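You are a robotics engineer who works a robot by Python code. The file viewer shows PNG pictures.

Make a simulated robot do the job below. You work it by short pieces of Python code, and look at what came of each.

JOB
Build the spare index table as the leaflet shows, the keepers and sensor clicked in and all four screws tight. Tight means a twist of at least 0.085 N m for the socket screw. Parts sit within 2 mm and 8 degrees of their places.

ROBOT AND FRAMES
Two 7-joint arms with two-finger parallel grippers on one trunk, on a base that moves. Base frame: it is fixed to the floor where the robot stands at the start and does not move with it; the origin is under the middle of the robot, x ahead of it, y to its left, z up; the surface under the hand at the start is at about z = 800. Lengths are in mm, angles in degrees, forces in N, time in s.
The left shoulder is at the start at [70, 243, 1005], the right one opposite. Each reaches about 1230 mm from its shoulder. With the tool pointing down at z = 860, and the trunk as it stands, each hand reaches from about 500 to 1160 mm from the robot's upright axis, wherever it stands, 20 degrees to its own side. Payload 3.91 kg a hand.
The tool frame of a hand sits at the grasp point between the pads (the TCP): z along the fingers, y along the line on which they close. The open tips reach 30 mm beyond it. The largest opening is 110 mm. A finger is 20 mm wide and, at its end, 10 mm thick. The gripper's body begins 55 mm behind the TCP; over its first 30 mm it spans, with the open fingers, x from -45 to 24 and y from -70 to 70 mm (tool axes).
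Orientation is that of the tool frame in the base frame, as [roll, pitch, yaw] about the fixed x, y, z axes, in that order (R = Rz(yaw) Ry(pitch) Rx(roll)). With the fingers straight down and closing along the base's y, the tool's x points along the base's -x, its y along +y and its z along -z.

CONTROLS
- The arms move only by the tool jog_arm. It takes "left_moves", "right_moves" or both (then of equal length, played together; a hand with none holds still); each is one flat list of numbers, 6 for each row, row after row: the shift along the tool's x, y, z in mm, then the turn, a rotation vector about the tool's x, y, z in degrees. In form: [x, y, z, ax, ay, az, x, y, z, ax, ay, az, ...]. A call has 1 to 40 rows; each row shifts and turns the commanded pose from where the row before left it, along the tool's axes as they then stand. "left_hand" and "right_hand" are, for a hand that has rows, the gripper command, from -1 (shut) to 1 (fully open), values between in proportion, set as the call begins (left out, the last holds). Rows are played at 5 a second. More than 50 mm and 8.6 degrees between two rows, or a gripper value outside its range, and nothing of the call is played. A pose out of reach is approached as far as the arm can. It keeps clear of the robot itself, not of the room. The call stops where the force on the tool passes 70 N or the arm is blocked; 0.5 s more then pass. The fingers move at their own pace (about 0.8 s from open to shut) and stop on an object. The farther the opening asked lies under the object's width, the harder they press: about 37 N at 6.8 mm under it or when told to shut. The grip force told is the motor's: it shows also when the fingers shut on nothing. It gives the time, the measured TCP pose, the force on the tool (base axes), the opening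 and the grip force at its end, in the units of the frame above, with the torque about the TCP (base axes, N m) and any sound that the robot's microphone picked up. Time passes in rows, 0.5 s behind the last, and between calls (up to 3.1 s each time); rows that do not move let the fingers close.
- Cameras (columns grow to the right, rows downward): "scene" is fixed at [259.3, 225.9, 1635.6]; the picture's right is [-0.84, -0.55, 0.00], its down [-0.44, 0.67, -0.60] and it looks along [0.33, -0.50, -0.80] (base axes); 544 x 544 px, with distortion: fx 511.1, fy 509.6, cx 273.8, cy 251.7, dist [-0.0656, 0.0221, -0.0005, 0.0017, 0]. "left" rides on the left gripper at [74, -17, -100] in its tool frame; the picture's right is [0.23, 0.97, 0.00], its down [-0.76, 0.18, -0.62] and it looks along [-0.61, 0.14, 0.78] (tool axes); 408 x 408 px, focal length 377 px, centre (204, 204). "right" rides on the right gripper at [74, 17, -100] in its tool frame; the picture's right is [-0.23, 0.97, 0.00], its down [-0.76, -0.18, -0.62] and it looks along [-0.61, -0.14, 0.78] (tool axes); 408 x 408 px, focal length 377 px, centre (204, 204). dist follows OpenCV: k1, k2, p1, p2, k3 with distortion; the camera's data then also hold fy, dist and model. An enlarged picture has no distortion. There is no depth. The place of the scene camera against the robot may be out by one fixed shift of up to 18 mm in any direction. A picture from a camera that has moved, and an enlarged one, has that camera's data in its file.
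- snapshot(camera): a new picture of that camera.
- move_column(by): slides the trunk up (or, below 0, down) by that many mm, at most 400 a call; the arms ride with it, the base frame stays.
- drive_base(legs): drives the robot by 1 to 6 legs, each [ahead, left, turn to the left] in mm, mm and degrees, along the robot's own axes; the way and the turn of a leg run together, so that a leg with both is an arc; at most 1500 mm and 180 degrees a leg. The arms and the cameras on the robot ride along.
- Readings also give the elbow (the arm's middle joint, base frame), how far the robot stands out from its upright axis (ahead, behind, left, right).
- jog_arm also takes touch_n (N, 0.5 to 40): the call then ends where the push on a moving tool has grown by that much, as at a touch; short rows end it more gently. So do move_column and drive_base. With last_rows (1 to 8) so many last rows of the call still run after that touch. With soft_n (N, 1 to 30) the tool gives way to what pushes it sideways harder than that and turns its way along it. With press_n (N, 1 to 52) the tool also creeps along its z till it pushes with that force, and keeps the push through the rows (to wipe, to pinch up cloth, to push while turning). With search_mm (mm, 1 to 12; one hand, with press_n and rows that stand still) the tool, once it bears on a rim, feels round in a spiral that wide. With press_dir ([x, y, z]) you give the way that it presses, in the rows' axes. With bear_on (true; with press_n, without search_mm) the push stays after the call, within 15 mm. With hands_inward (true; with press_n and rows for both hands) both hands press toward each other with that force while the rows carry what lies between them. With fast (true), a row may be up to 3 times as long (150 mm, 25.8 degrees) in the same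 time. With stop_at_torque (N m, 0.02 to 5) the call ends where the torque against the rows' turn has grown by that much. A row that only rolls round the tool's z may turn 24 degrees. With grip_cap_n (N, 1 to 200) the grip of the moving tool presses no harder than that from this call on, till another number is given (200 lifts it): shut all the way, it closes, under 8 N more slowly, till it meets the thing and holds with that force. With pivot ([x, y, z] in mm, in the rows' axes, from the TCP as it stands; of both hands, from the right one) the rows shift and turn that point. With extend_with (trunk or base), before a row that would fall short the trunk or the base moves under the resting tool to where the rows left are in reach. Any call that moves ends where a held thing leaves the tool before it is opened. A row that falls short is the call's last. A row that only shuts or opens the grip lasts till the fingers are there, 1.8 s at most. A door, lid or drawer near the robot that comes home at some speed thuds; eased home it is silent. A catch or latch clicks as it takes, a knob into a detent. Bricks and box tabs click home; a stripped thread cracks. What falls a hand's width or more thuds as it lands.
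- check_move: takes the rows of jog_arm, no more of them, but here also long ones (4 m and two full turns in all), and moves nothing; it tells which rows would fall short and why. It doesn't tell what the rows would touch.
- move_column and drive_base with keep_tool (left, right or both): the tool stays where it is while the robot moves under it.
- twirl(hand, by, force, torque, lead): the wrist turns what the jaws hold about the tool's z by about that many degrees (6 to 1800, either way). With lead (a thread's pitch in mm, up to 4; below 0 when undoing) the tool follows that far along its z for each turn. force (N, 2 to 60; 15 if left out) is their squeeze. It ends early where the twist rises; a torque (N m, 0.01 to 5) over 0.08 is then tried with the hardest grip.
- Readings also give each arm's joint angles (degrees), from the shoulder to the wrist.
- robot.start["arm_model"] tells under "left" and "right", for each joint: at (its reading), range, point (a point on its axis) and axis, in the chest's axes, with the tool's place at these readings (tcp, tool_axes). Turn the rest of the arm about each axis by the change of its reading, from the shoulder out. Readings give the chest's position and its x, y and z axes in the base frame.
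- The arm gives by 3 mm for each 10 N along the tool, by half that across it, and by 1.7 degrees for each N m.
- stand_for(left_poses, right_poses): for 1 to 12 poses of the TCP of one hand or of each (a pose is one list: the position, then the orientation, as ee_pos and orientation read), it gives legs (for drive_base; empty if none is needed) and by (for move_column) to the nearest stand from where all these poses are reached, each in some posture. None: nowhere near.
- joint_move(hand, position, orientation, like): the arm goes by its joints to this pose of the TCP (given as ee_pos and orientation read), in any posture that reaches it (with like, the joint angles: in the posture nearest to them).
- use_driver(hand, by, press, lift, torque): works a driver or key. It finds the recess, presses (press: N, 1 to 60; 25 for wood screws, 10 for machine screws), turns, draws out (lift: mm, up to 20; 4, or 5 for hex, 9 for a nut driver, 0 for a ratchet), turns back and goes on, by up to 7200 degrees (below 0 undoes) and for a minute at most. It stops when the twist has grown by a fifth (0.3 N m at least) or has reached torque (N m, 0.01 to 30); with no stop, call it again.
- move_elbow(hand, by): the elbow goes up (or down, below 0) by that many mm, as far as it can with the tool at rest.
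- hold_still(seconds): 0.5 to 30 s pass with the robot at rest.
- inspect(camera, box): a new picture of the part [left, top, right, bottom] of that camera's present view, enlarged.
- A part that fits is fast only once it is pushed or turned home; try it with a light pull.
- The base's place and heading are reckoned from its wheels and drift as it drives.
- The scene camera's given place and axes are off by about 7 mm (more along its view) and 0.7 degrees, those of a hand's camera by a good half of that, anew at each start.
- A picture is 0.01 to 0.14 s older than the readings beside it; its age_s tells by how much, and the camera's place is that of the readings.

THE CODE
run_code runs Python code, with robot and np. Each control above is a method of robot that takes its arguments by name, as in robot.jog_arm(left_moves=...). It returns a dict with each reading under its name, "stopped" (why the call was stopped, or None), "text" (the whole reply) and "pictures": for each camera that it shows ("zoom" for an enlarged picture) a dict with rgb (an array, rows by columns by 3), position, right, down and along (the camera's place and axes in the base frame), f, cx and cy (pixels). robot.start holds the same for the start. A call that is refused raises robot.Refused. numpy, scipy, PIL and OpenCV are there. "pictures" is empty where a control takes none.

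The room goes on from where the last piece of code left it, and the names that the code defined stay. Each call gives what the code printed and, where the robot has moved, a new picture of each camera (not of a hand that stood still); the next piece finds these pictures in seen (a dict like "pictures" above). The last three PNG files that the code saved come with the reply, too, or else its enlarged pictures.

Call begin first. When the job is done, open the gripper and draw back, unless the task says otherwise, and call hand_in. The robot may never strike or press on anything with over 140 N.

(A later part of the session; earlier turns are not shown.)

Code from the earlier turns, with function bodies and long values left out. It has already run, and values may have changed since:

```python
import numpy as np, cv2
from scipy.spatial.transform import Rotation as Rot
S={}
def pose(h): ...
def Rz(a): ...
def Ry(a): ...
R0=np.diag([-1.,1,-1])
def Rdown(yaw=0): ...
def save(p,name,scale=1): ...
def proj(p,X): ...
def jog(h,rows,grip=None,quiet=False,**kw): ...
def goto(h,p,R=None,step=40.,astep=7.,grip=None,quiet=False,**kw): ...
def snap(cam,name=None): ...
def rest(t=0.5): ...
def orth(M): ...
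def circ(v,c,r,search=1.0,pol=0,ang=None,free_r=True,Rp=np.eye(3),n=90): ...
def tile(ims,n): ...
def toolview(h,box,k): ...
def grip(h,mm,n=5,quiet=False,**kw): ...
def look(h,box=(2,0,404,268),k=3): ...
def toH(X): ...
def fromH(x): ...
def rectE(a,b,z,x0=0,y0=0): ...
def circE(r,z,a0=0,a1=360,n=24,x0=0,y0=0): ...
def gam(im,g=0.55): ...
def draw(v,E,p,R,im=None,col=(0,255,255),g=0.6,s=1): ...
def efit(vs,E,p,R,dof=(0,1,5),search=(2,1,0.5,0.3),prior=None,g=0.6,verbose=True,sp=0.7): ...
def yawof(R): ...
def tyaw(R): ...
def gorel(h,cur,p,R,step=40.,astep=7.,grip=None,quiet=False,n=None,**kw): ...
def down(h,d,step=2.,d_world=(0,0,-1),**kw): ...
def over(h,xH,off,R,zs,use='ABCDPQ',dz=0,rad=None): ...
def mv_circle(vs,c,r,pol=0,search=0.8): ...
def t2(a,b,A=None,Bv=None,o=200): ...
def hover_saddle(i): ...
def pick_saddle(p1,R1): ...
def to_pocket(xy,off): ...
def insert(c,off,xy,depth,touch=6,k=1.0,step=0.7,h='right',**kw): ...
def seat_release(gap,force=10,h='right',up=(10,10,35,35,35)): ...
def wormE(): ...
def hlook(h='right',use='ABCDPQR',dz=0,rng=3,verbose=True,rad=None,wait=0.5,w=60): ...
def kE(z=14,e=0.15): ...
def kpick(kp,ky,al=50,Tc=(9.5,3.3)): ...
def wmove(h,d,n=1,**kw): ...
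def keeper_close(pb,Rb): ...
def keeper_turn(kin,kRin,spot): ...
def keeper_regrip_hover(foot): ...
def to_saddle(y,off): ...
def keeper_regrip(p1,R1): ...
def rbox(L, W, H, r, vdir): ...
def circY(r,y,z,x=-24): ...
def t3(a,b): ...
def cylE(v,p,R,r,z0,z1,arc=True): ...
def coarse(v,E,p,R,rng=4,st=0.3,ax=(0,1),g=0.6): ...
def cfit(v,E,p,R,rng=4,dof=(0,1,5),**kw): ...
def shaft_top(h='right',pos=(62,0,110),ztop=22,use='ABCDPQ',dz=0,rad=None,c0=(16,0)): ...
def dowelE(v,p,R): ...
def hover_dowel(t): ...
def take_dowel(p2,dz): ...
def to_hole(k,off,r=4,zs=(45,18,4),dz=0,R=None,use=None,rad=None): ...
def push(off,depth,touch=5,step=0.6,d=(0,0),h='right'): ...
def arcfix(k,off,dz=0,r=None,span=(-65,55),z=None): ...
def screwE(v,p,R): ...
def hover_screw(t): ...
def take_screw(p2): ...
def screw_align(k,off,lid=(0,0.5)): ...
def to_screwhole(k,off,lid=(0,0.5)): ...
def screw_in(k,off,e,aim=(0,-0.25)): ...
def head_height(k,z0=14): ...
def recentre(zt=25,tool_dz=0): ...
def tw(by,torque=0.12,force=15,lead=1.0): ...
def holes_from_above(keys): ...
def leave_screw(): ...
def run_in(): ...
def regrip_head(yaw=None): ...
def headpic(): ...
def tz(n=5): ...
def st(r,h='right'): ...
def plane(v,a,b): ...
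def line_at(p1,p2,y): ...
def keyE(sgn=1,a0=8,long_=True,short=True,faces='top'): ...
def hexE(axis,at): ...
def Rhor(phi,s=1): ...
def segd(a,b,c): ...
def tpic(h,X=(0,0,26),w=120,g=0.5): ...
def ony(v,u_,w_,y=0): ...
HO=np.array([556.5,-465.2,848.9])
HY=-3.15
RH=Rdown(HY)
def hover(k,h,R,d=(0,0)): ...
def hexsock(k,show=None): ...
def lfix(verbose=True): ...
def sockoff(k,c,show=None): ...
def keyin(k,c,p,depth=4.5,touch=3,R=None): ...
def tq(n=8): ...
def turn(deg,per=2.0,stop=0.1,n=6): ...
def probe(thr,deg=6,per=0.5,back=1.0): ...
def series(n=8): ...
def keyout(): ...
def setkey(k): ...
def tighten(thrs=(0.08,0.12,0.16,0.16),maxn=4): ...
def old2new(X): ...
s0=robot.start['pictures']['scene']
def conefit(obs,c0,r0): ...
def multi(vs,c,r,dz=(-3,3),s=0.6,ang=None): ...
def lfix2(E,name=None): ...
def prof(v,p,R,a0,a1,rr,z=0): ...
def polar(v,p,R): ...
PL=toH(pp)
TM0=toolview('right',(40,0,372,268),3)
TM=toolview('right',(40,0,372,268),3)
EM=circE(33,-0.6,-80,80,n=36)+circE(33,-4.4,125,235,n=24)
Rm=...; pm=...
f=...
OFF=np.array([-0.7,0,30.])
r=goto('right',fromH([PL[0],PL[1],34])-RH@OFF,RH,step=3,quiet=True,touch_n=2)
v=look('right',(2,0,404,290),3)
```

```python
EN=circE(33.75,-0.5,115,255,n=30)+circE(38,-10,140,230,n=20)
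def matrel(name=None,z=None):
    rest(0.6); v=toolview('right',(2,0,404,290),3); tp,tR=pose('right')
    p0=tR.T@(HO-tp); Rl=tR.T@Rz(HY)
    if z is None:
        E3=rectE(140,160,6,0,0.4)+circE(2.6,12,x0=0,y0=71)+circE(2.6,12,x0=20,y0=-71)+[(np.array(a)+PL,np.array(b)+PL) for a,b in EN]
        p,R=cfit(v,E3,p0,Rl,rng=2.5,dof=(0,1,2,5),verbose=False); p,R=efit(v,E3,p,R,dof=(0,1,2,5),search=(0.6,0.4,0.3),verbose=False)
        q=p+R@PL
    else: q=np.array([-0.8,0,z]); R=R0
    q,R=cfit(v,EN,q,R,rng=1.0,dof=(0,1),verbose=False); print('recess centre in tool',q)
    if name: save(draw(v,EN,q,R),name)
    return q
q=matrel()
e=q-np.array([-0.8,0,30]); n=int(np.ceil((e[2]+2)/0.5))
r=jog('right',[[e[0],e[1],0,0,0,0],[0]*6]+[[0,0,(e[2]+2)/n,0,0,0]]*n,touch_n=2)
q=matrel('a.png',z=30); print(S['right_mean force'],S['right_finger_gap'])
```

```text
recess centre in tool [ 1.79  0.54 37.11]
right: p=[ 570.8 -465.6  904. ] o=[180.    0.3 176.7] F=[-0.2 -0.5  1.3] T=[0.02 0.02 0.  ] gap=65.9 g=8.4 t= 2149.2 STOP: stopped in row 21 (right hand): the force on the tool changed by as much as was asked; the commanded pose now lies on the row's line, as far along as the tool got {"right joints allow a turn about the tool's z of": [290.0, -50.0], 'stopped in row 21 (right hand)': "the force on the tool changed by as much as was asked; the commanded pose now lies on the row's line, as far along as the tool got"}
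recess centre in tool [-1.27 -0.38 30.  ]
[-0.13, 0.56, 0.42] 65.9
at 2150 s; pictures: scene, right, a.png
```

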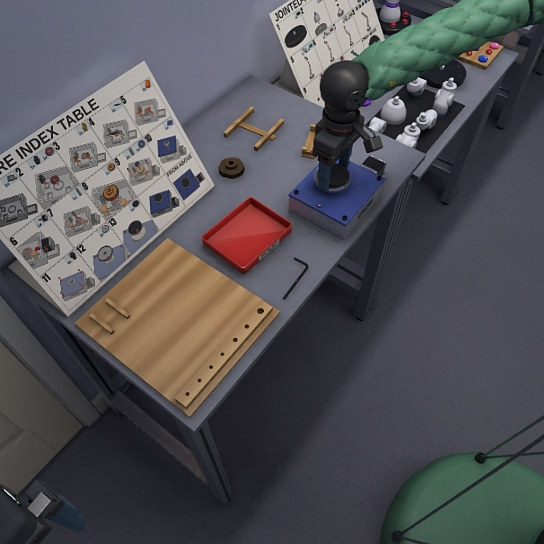

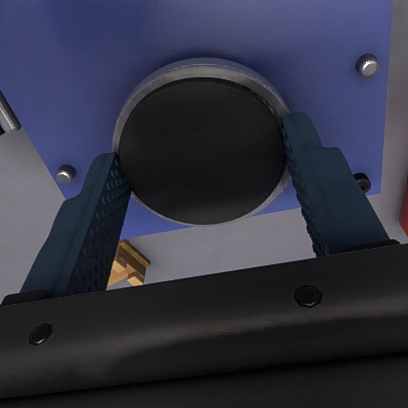

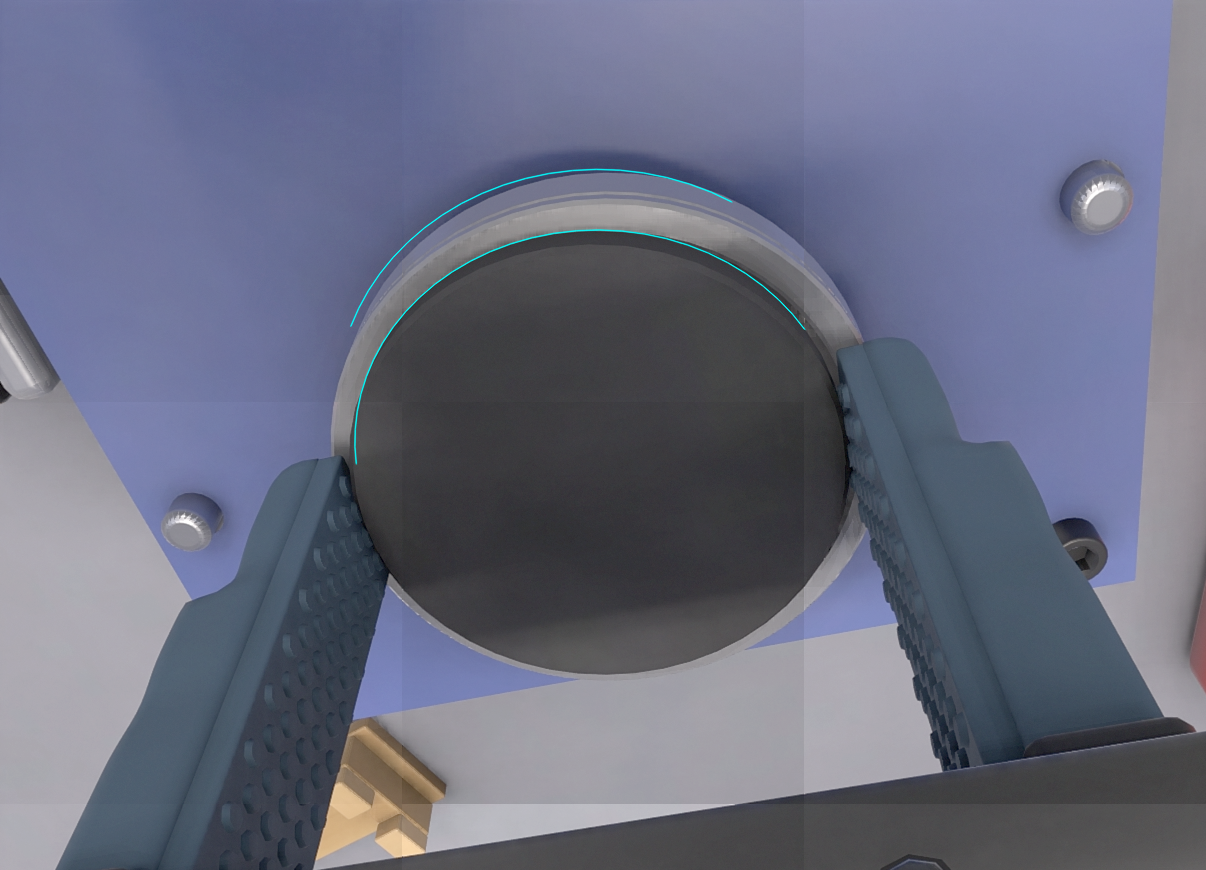

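```python
EO=circE(38,-10,140,235,n=24)+circE(37.8,0,-55,60,n=24)+circE(37.7,0,150,225,n=16)
def matrel2(name=None):
    rest(0.5); v=toolview('right',(60,30,360,240),4)
    q,R=cfit(v,EO,np.array([-1,0.5,30.]),R0,rng=1.5,dof=(0,1),verbose=True)
    q2,R2=efit(v,EO,q,R,dof=(0,1,2),search=(0.4,0.3))
    pm=circ(v,[-0.8,0,24.7],33.4,0.8,ang=(110,250))
    print('mat',pm)
    if name: save(draw(v,EO,q,R),name)
    return q
q=matrel2('a.png')
```

```text
fit dx [-0.29 -0.17  0.    0.    0.    0.  ] inl 0.51 p [-1.61  1.23 30.  ] o [180.   0. 180.]
fit dx [ 0.13 -0.42 -0.5   0.    0.    0.  ] inl 0.6 p [-1.73  0.81 30.5 ] o [180.   0. 180.]
mat (array([-0.82,  0.31, 24.7 ]), np.float64(33.46958380227905), 0.9555555555555556)
at 2150 s; pictures: scene, a.png
```

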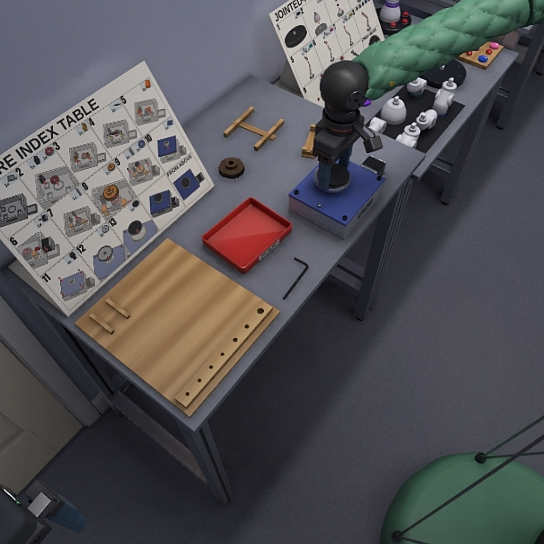

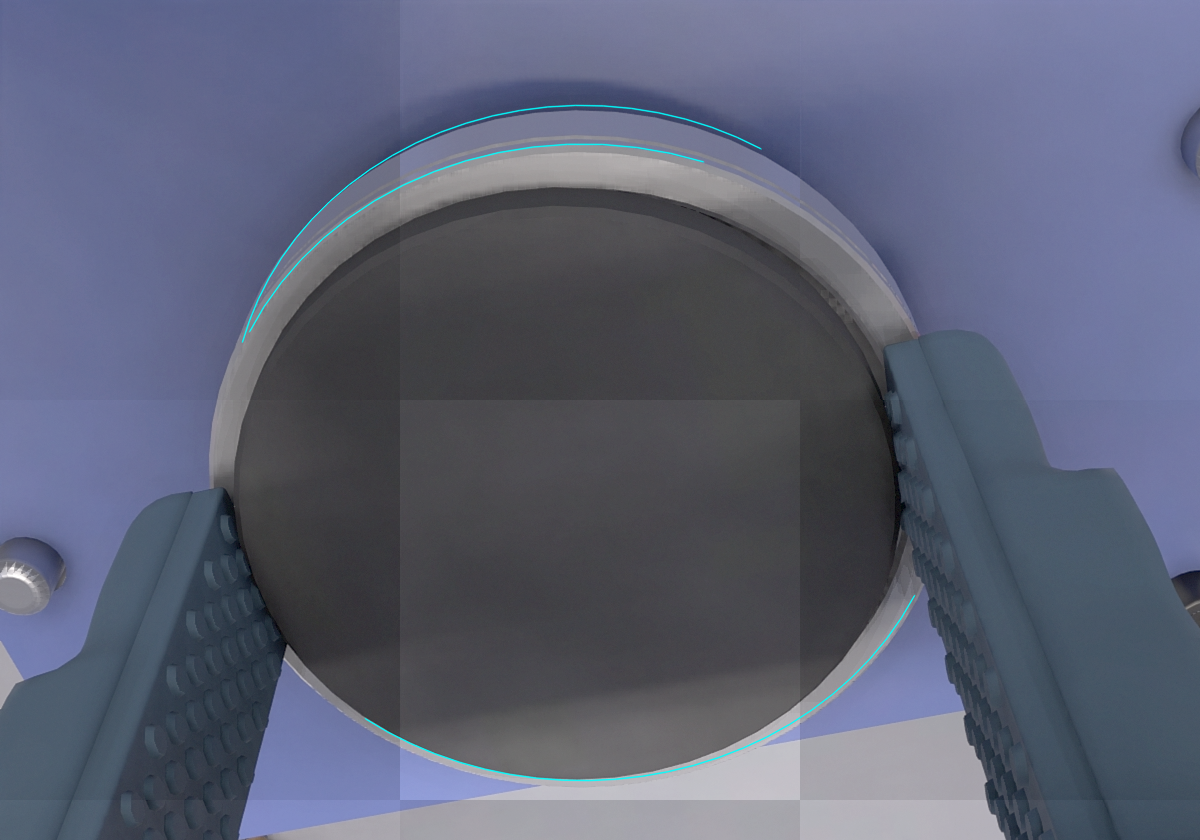

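```python
EO=circE(38,-10,140,235,n=24)+circE(37.8,0,-30,65,n=24)+circE(37.9,-0.3,235,262,n=8)
def matrel2(q0,name=None):
    rest(0.5); v=toolview('right',(60,30,360,240),4)
    q,R=efit(v,EO,np.array(q0,float),R0,dof=(0,1),search=(0.5,0.35,0.3))
    q2,R2=efit(v,EO,q,R,dof=(0,1,2),search=(0.4,0.3))
    if name: save(draw(v,EO,q,R),name)
    return q
q=matrel2([-2.3,1.1,30],'a.png')
e=q-np.array([-0.8,0.05,30])
r=jog('right',[[0,0,-1.0,0,0,0],[e[0],e[1],0,0,0,0],[0]*6,[0]*6]+[[0,0,0.4,0,0,0]]*7,touch_n=2)
q=matrel2([-0.8,0.05,30],'b.png')
```

```text
fit dx [-0.13  0.36  0.    0.    0.    0.  ] inl 0.58 p [-2.17  1.46 30.  ] o [180.   0. 180.]
fit dx [ 0.1   0.08 -0.23  0.    0.    0.  ] inl 0.64 p [-2.28  1.53 30.23] o [180.   0. 180.]
right: p=[ 572.7 -464.7  905. ] o=[180.    0.3 176.7] F=[-0.8  0.1  1.2] T=[-0.01  0.01  0.  ] gap=65.9 g=8.1 t= 2153.0 STOP: stopped in row 8 (right hand): the force on the tool changed by as much as was asked; the commanded pose now lies on the row's line, as far along as the tool got {"right joints allow a turn about the tool's z of": [290.0, -50.0], 'stopped in row 8 (right hand)': "the force on the tool changed by as much as was asked; the commanded pose now lies on the row's line, as far along as the tool got"}
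fit dx [-0.01 -0.66  0.    0.    0.    0.  ] inl 0.63 p [-0.79 -0.61 30.  ] o [180.   0. 180.]
fit dx [-0.41 -0.32  0.81  0.    0.    0.  ] inl 0.81 p [-0.38 -0.93 29.19] o [180.   0. 180.]
at 2154 s; pictures: scene, a.png, b.png
```

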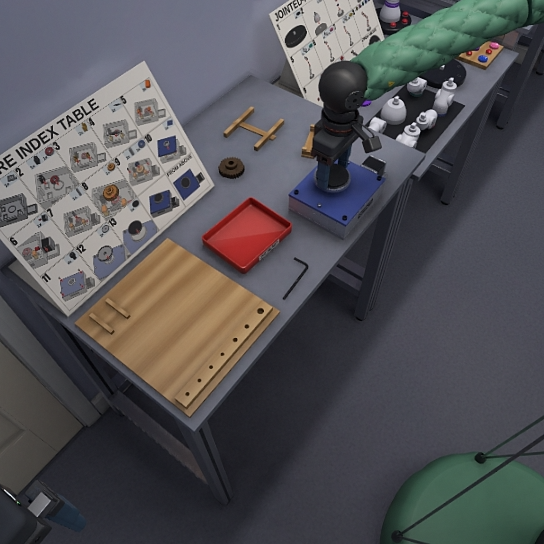

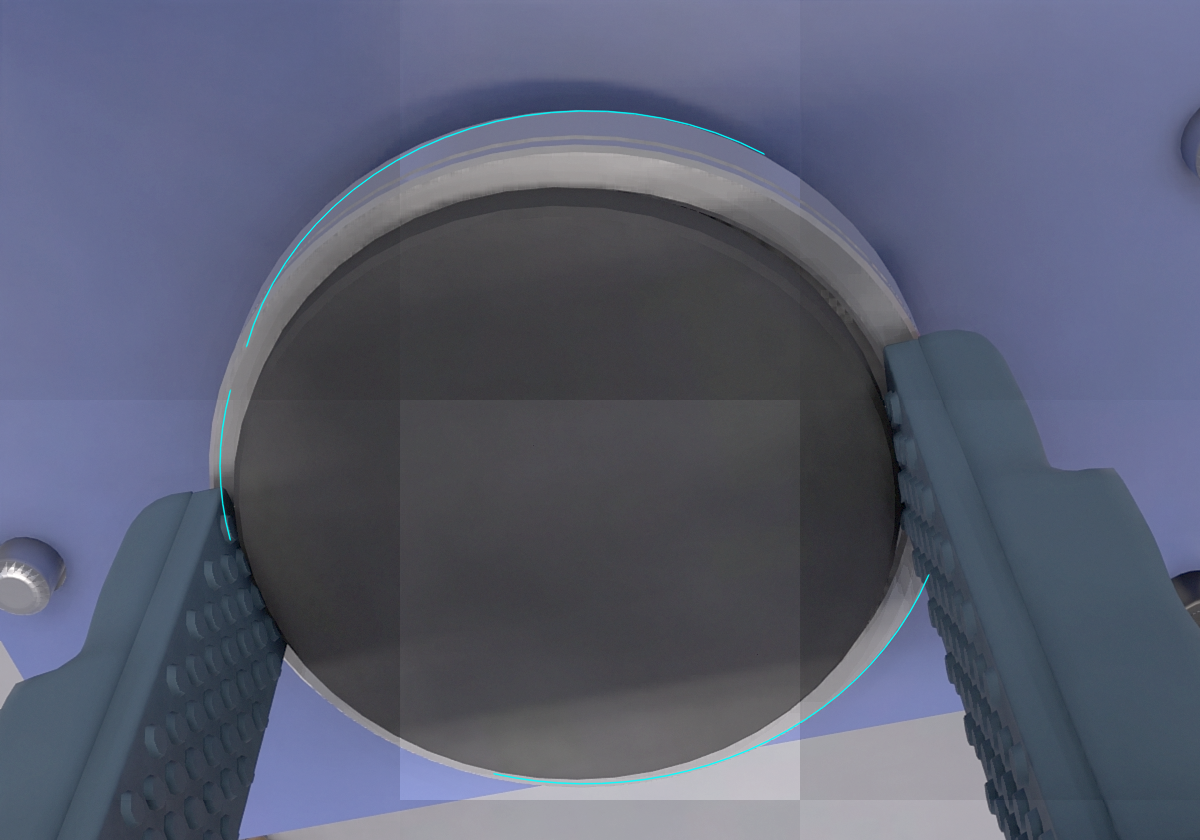

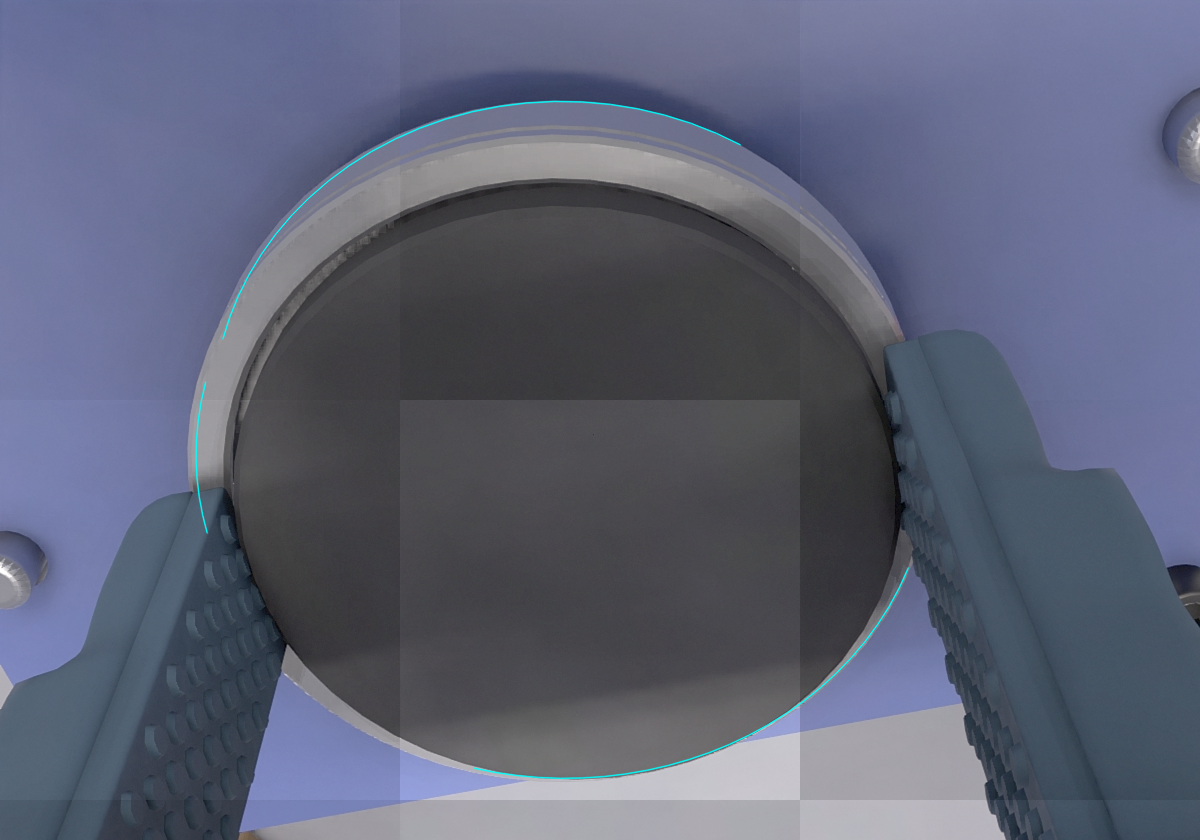

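```python
r=jog('right',[[0,0,-0.8,0,0,0],[0.0,-0.7,0,0,0,0],[0]*6,[0]*6]+[[0,0,0.4,0,0,0]]*6,touch_n=2)
q=matrel2([-0.4,0.0,29.3],'b.png')
```

```text
right: p=[ 572.9 -465.   905. ] o=[180.    0.3 176.7] F=[-0.7 -0.7  0.8] T=[ 0.    0.01 -0.02] gap=65.9 g=8.2 t= 2155.8 STOP: stopped in row 9 (right hand): the force on the tool changed by as much as was asked; the commanded pose now lies on the row's line, as far along as the tool got {"right joints allow a turn about the tool's z of": [290.0, -50.0], 'stopped in row 9 (right hand)': "the force on the tool changed by as much as was asked; the commanded pose now lies on the row's line, as far along as the tool got"}
fit dx [-0.2 -0.6  0.   0.   0.   0. ] inl 0.8 p [-0.2 -0.6 29.3] o [180.   0. 180.]
fit dx [-0.14  0.03  0.44  0.    0.    0.  ] inl 0.83 p [-0.06 -0.57 28.86] o [180.   0. 180.]
at 2156 s; pictures: scene, b.png
```

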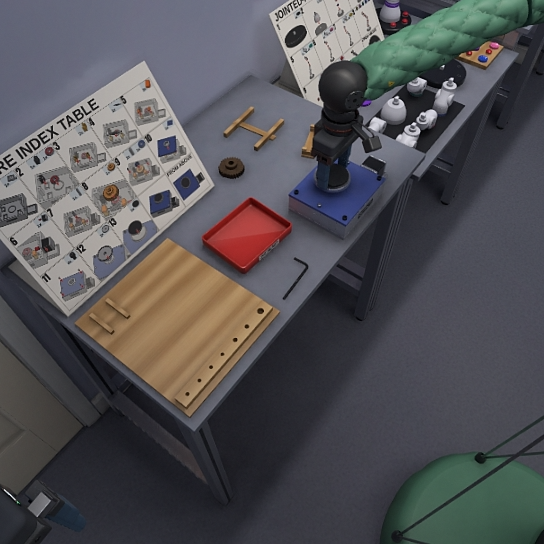

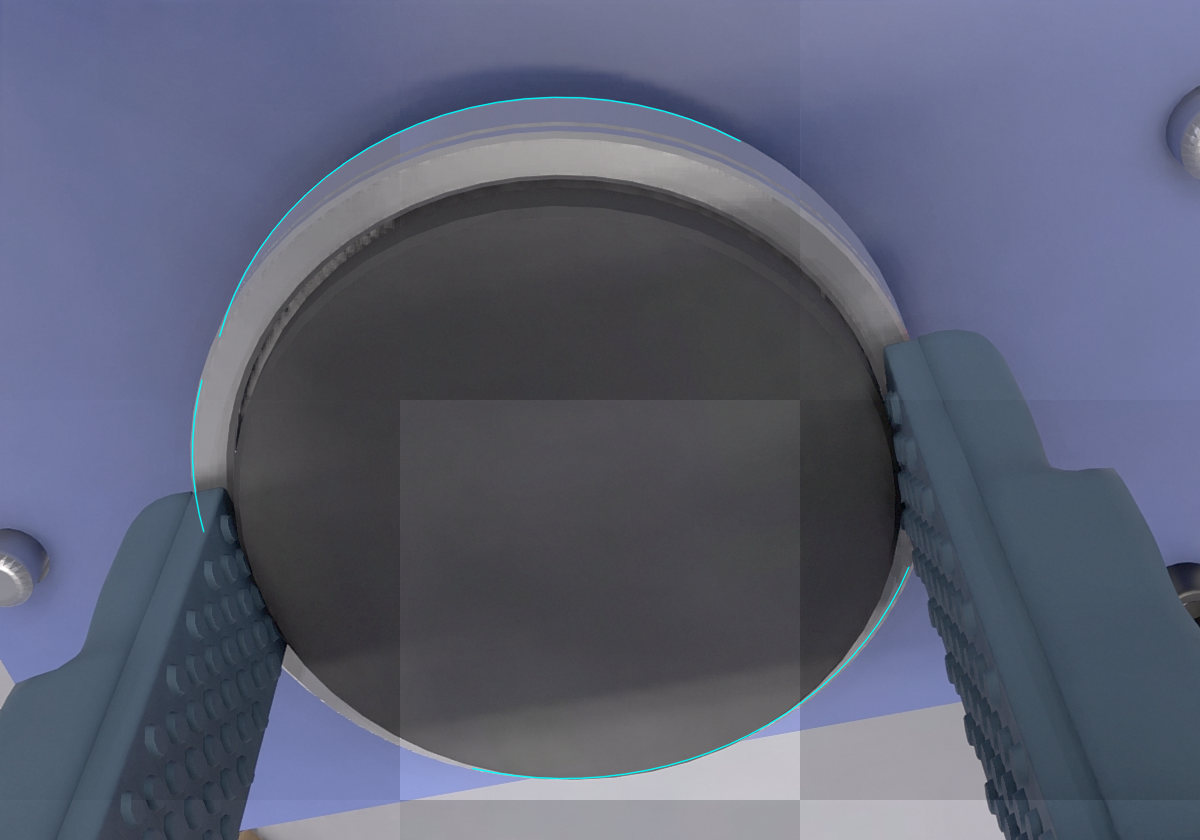

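```python
for i in range(3):
    e=q-np.array([-0.7,-0.2,29.3]); print('off',e)
    if np.hypot(e[0],e[1])<0.4: break
    r=jog('right',[[0,0,-0.8,0,0,0],[e[0]*0.9,e[1]*0.9,0,0,0,0],[0]*6,[0]*6]+[[0,0,0.4,0,0,0]]*6,touch_n=2,quiet=True)
    q=matrel2([-0.6,-0.2,29.3],'b.png')
e=q-np.array([-0.7,-0.2,29.3]); print('final off',e)
if np.hypot(e[0],e[1])<0.7:
    r=grip('right',70,5); v=toolview('right',(60,30,360,240),4); save(gam(v['rgb'],0.6),'a.png')
```

```text
off [ 0.5 -0.4  0. ]
fit dx [0.2  0.26 0.   0.   0.   0.  ] inl 0.64 p [-0.8   0.06 29.3 ] o [180.   0. 180.]
fit dx [ 0.17 -0.15 -0.61  0.    0.    0.  ] inl 0.76 p [-0.97 -0.09 29.91] o [180.   0. 180.]
off [-0.1   0.26  0.  ]
final off [-0.1   0.26  0.  ]
right: p=[ 570.6 -465.6  903.8] o=[180.    0.2 176.7] F=[-0.7 -0.5  0.3] T=[ 0.03 -0.01  0.01] gap=70.0 g=0.1 t= 2160.3   {"right joints allow a turn about the tool's z of": [290.0, -50.0]}
at 2160 s; pictures: scene, right, b.png, a.png
```

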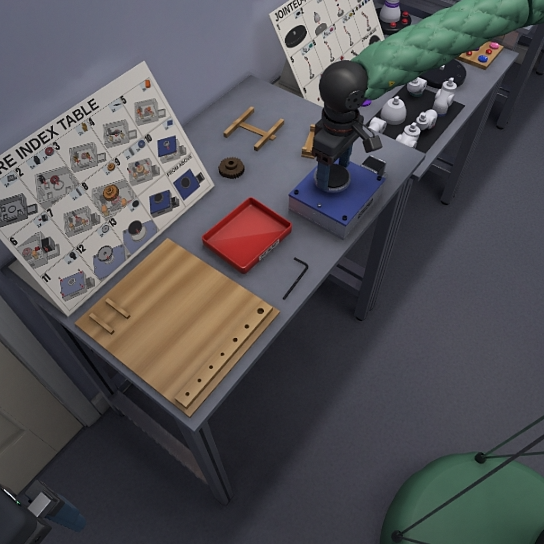

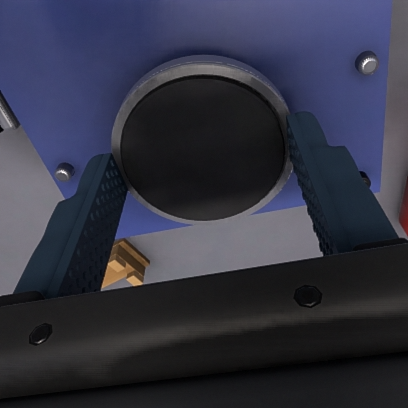

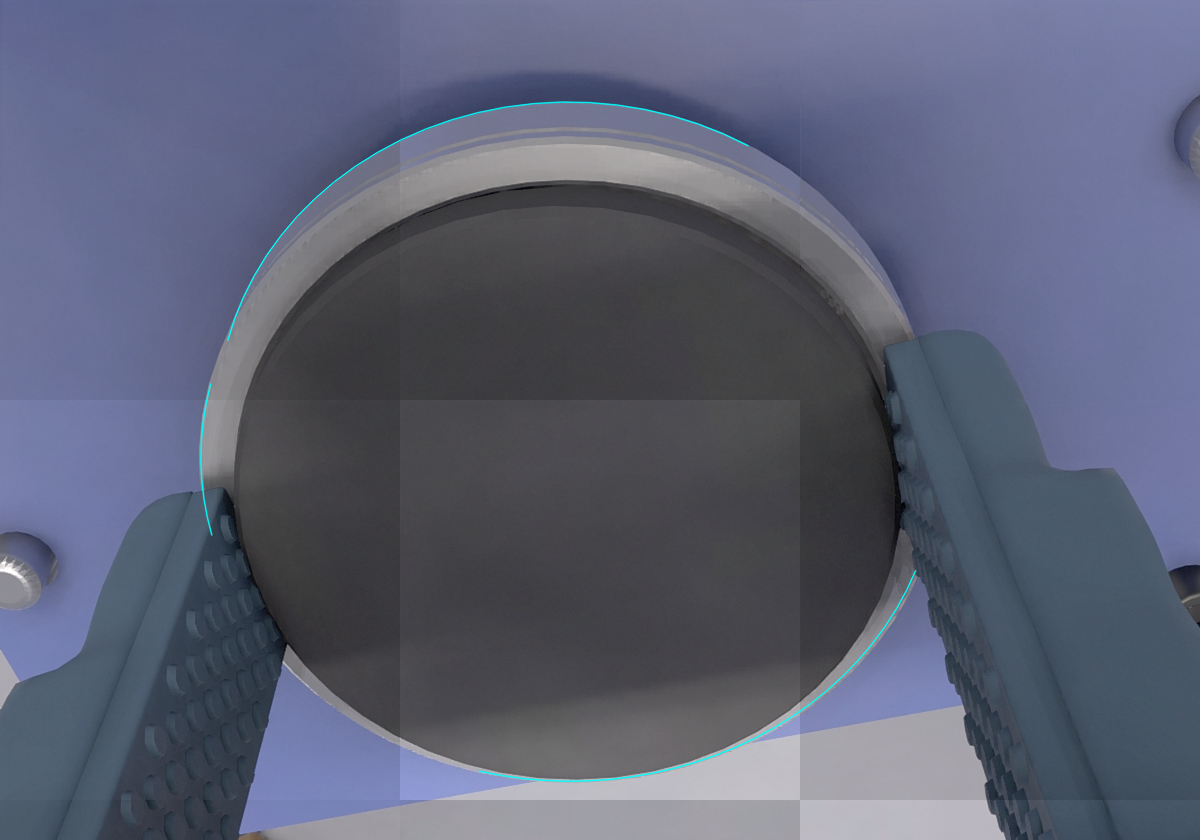

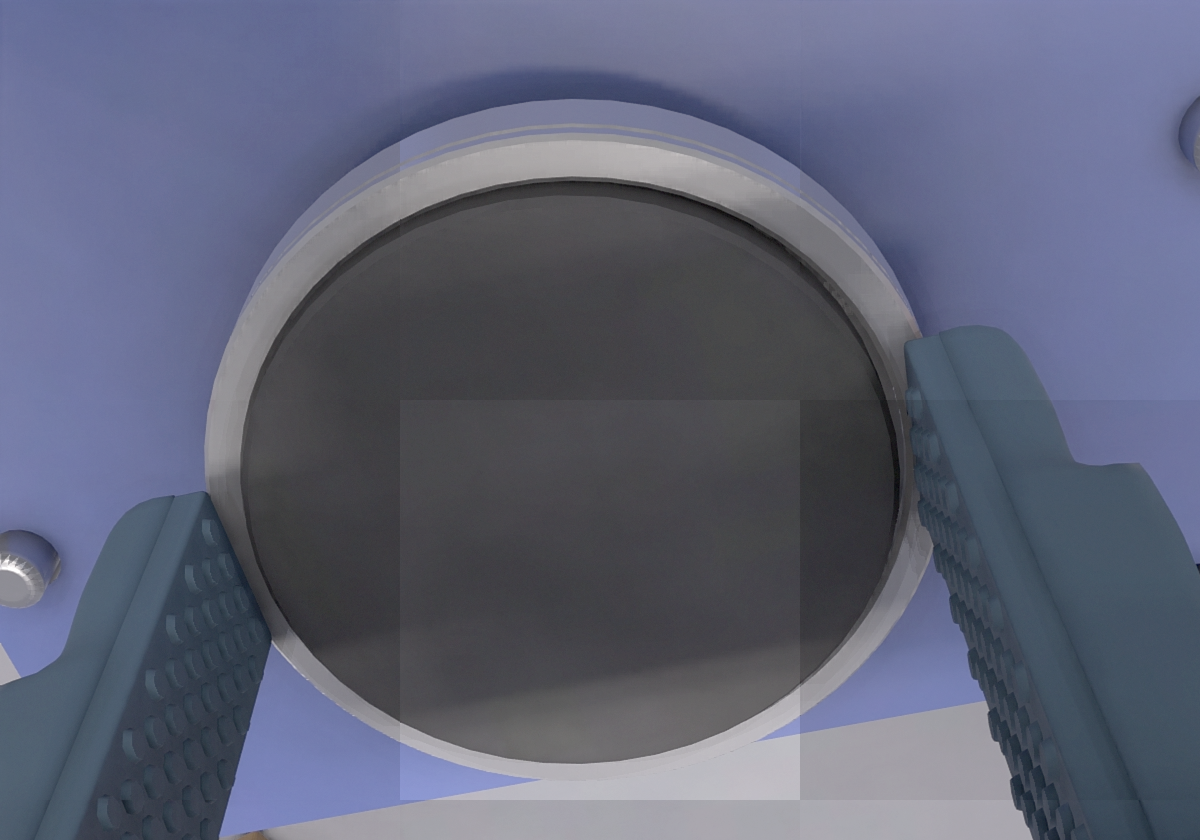

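```python
r=wmove('right',[0,0,25],6,quiet=True)
r=goto('right',fromH([-40,0,130]),RH,step=20,grip=1.0,quiet=True)
sh=[]
for k in 'AB': p,a,qq=(rest(0.5),hexsock(k,sh))[1]; print(k,round(float(a),1),round(float(qq),2))
r=goto('right',fromH([-110,0,95]),RH@Ry(-30),step=15,astep=4,touch_n=5); print(r['right_joint angles'],r['right_elbow'])
F1=look('right',(30,60,380,290),4); save(gam(F1['rgb'],0.65),'a.png',0.9)
r=goto('right',fromH([-20,20,150]),RH,step=20,quiet=True)
r=goto('right',fromH([20,100,105]),Rdown(HY-90)@Ry(-30),step=15,astep=5,touch_n=5); print(r['right_joint angles'],r['right_elbow'])
F2=look('right',(30,60,380,290),4); save(gam(F2['rgb'],0.65),'b.png',0.9)
```

```text
A -14.0 0.6
B -13.3 0.73
right: p=[ 447.2 -458.6  945.1] o=[-179.9   29.8  176.7] F=[0.8 0.6 0.5] T=[ 0.    0.   -0.01] gap=110.0 g=0.1 t= 2167.6   {"right joints allow a turn about the tool's z of": [280.0, -80.0]}
[102.1, 68.6, -114.0, 140.9, -127.8, 72.8, -96.9] [161.1, -908.9, 1213.8]
right: p=[ 581.4 -366.7  956.6] o=[179.8  30.2  86.9] F=[-0.6 -0.2  0.2] T=[ 0.01 -0.03  0.02] gap=110.0 g=0.0 t= 2175.6   {"right joints allow a turn about the tool's z of": [190.0, -150.0]}
[105.3, 35.6, -115.6, 109.5, -92.4, 99.2, -16.0] [380.7, -704.5, 1290.3]
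at 2176 s; pictures: scene, right, a.png, b.png
```

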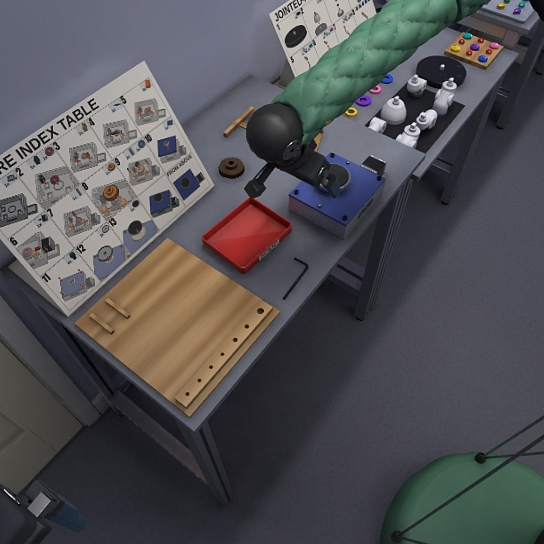

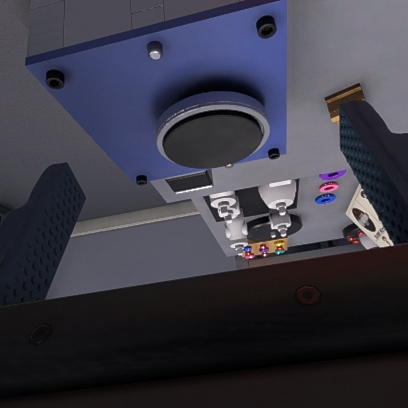

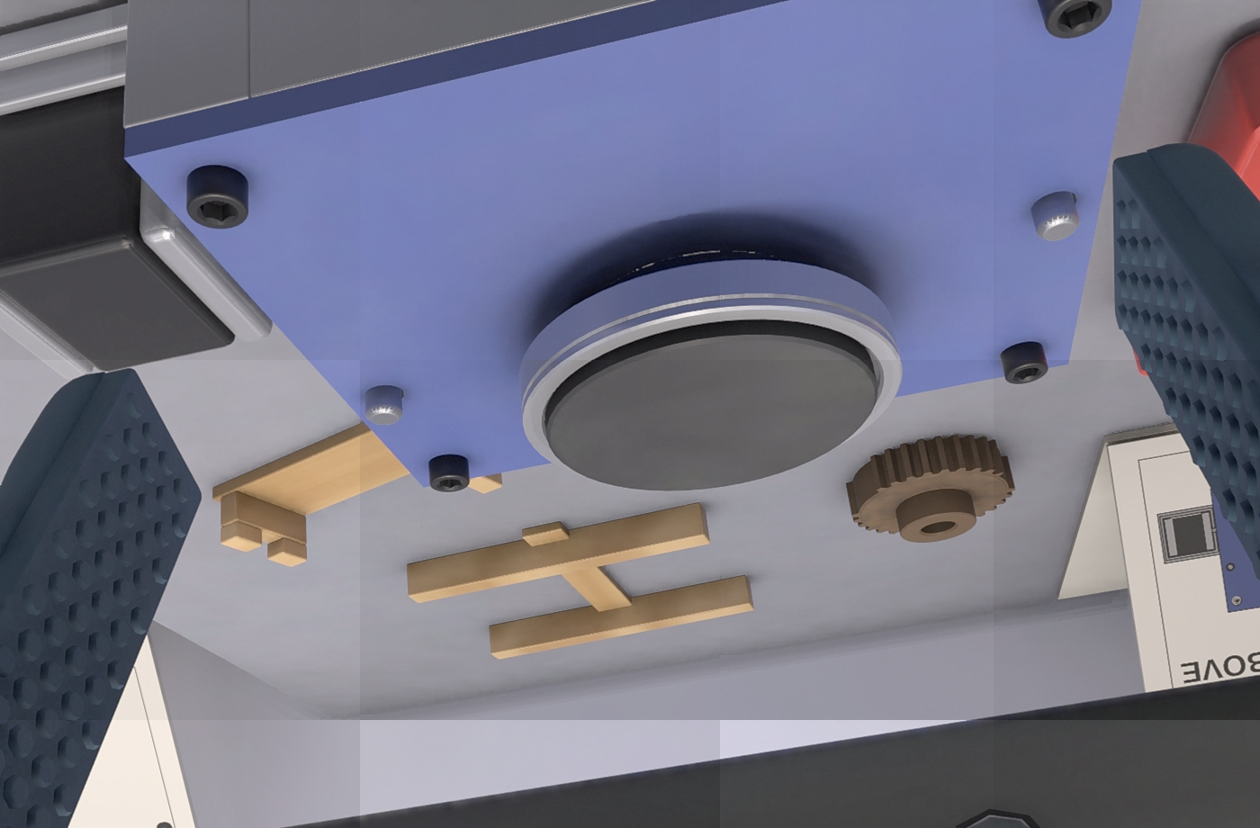

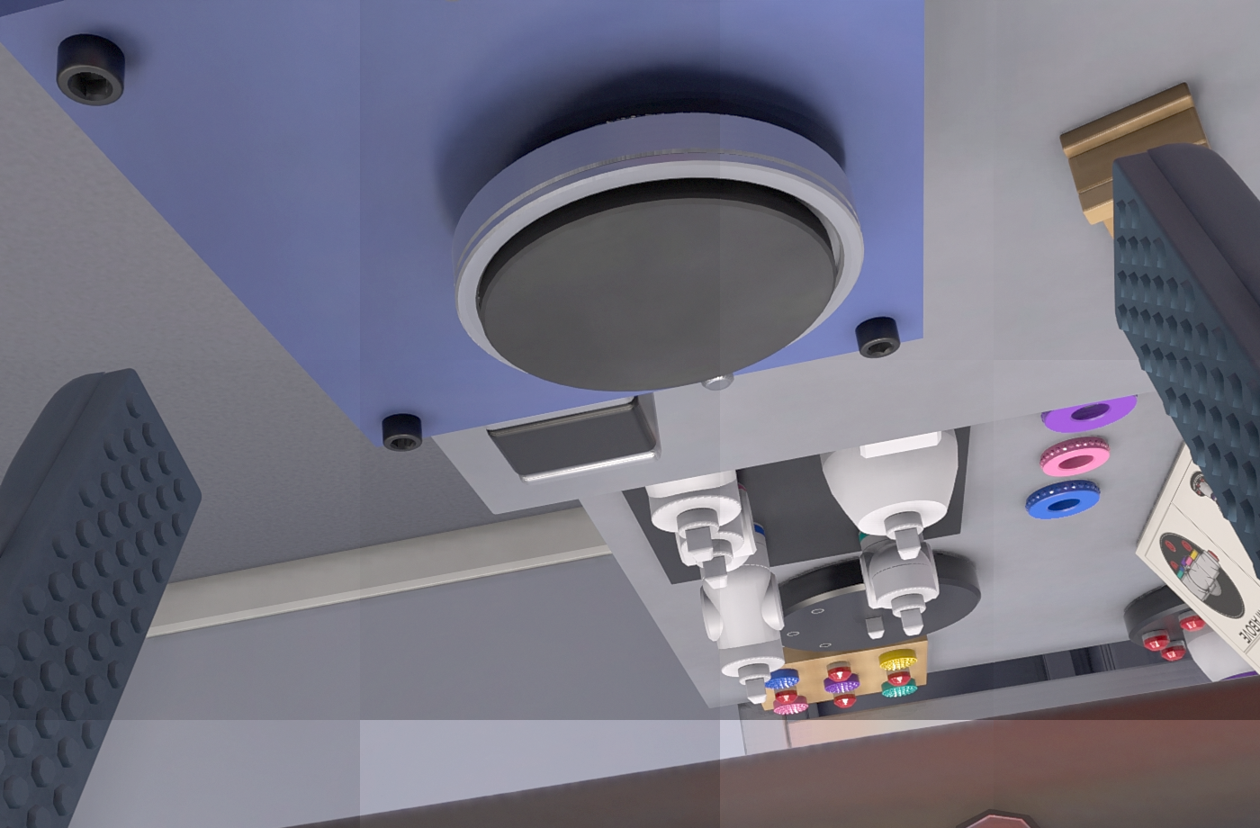

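```python
ims=[]
for v,a0 in ((F1,180),(F2,90)):
    EPs=circE(38,-10,a0-70,a0+70,n=24)+circE(37.9,-0.3,a0+65,a0+115,n=10)+circE(37.9,-0.3,a0-115,a0-65,n=10)+circE(33.75,-0.2,a0-55,a0+55,n=20)
    p,R=cfit(v,EPs,fromH(PL),Rz(HY),rng=3,dof=(0,1,2),verbose=False)
    EMs=circE(33.2,0,a0+110,a0+250,n=30)+circE(32.8,0,a0-70,a0+70,n=30)
    pm,Rm=efit(v,EMs,p+[0,0,3],R,dof=(0,1,2,3,4),search=(0.8,0.5,0.3),prior=[0.5,0.5,2,3,3],verbose=False)
    print('mat vs rim',R.T@(pm-p),'tilt',Rot.from_matrix(R.T@Rm).as_rotvec(degrees=True))
    im=draw(v,EPs,p,R); im=draw(v,EMs,pm,Rm,im=im,col=(255,255,0)); u,w=proj(v,p)[0].astype(int); ims.append(im[w-170:w+170,u-260:u+260])
save(tile(ims,2),'a.png',1.2)
r=goto('right',fromH([30,30,150]),Rdown(HY-45),step=20,quiet=True)
r=goto('right',fromH([45,0,140]),RH,step=20,quiet=True); rest(0.5)
sh=[]
for k in 'CD': p,a,qq=hexsock(k,sh); print(k,round(float(a),1),round(float(qq),2))
r=goto('right',[480,-480,1120],Rdown(0),step=25); print(r['right_elbow'])
rest(3); sc3=snap('scene')
save(tile([s0['rgb'].astype(np.uint8),sc3['rgb'].astype(np.uint8)],2),'b.png',1.3)
```

```text
mat vs rim [-0.94 -0.4   2.95] tilt [-0.05 -0.4  -0.  ]
mat vs rim [-0.73  0.03  3.06] tilt [-0.3   0.04  0.  ]
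C -14.4 0.65
D -15.0 0.64
right: p=[ 481.8 -479.3 1119.4] o=[-179.8    0.  -180. ] F=[ 0.7  0.4 -0.2] T=[-0.01 -0.01  0.04] gap=110.0 g=0.1 t= 2182.6   {"right joints allow a turn about the tool's z of": [290.0, -50.0]}
[186.7, -889.1, 1284.9]
at 2186 s; pictures: scene, right, a.png, b.png
```

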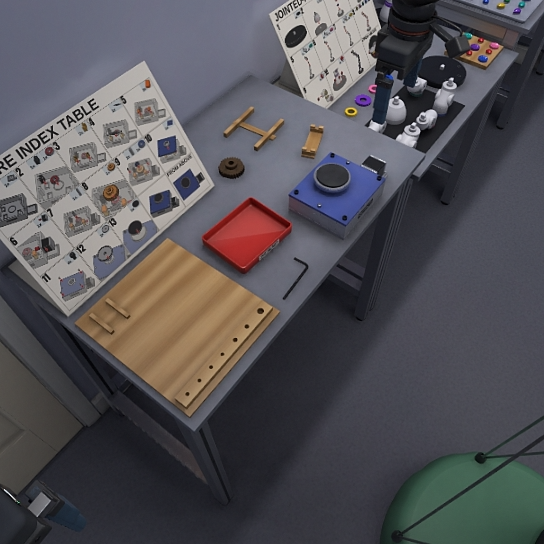

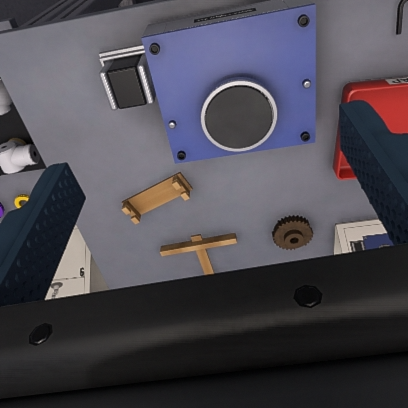

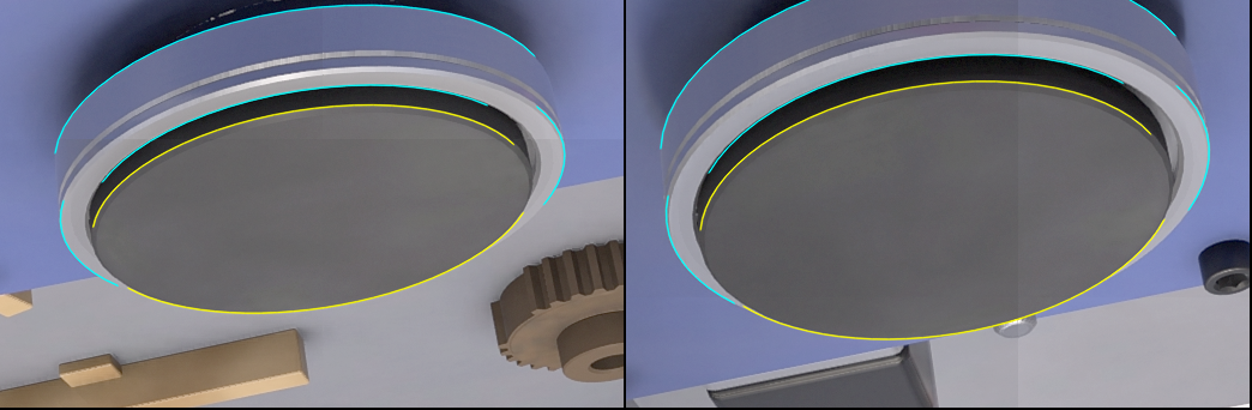

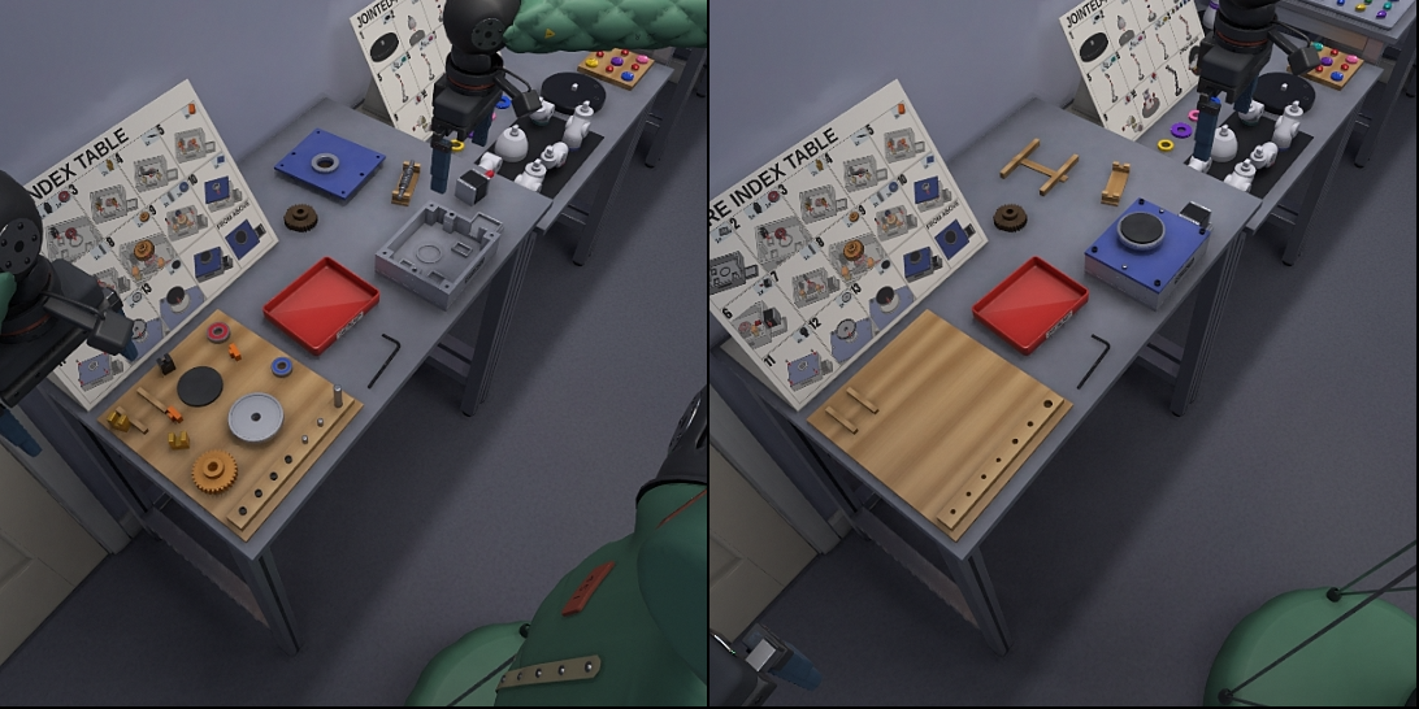

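Request:
hand_in()

```text
Handed in.
```

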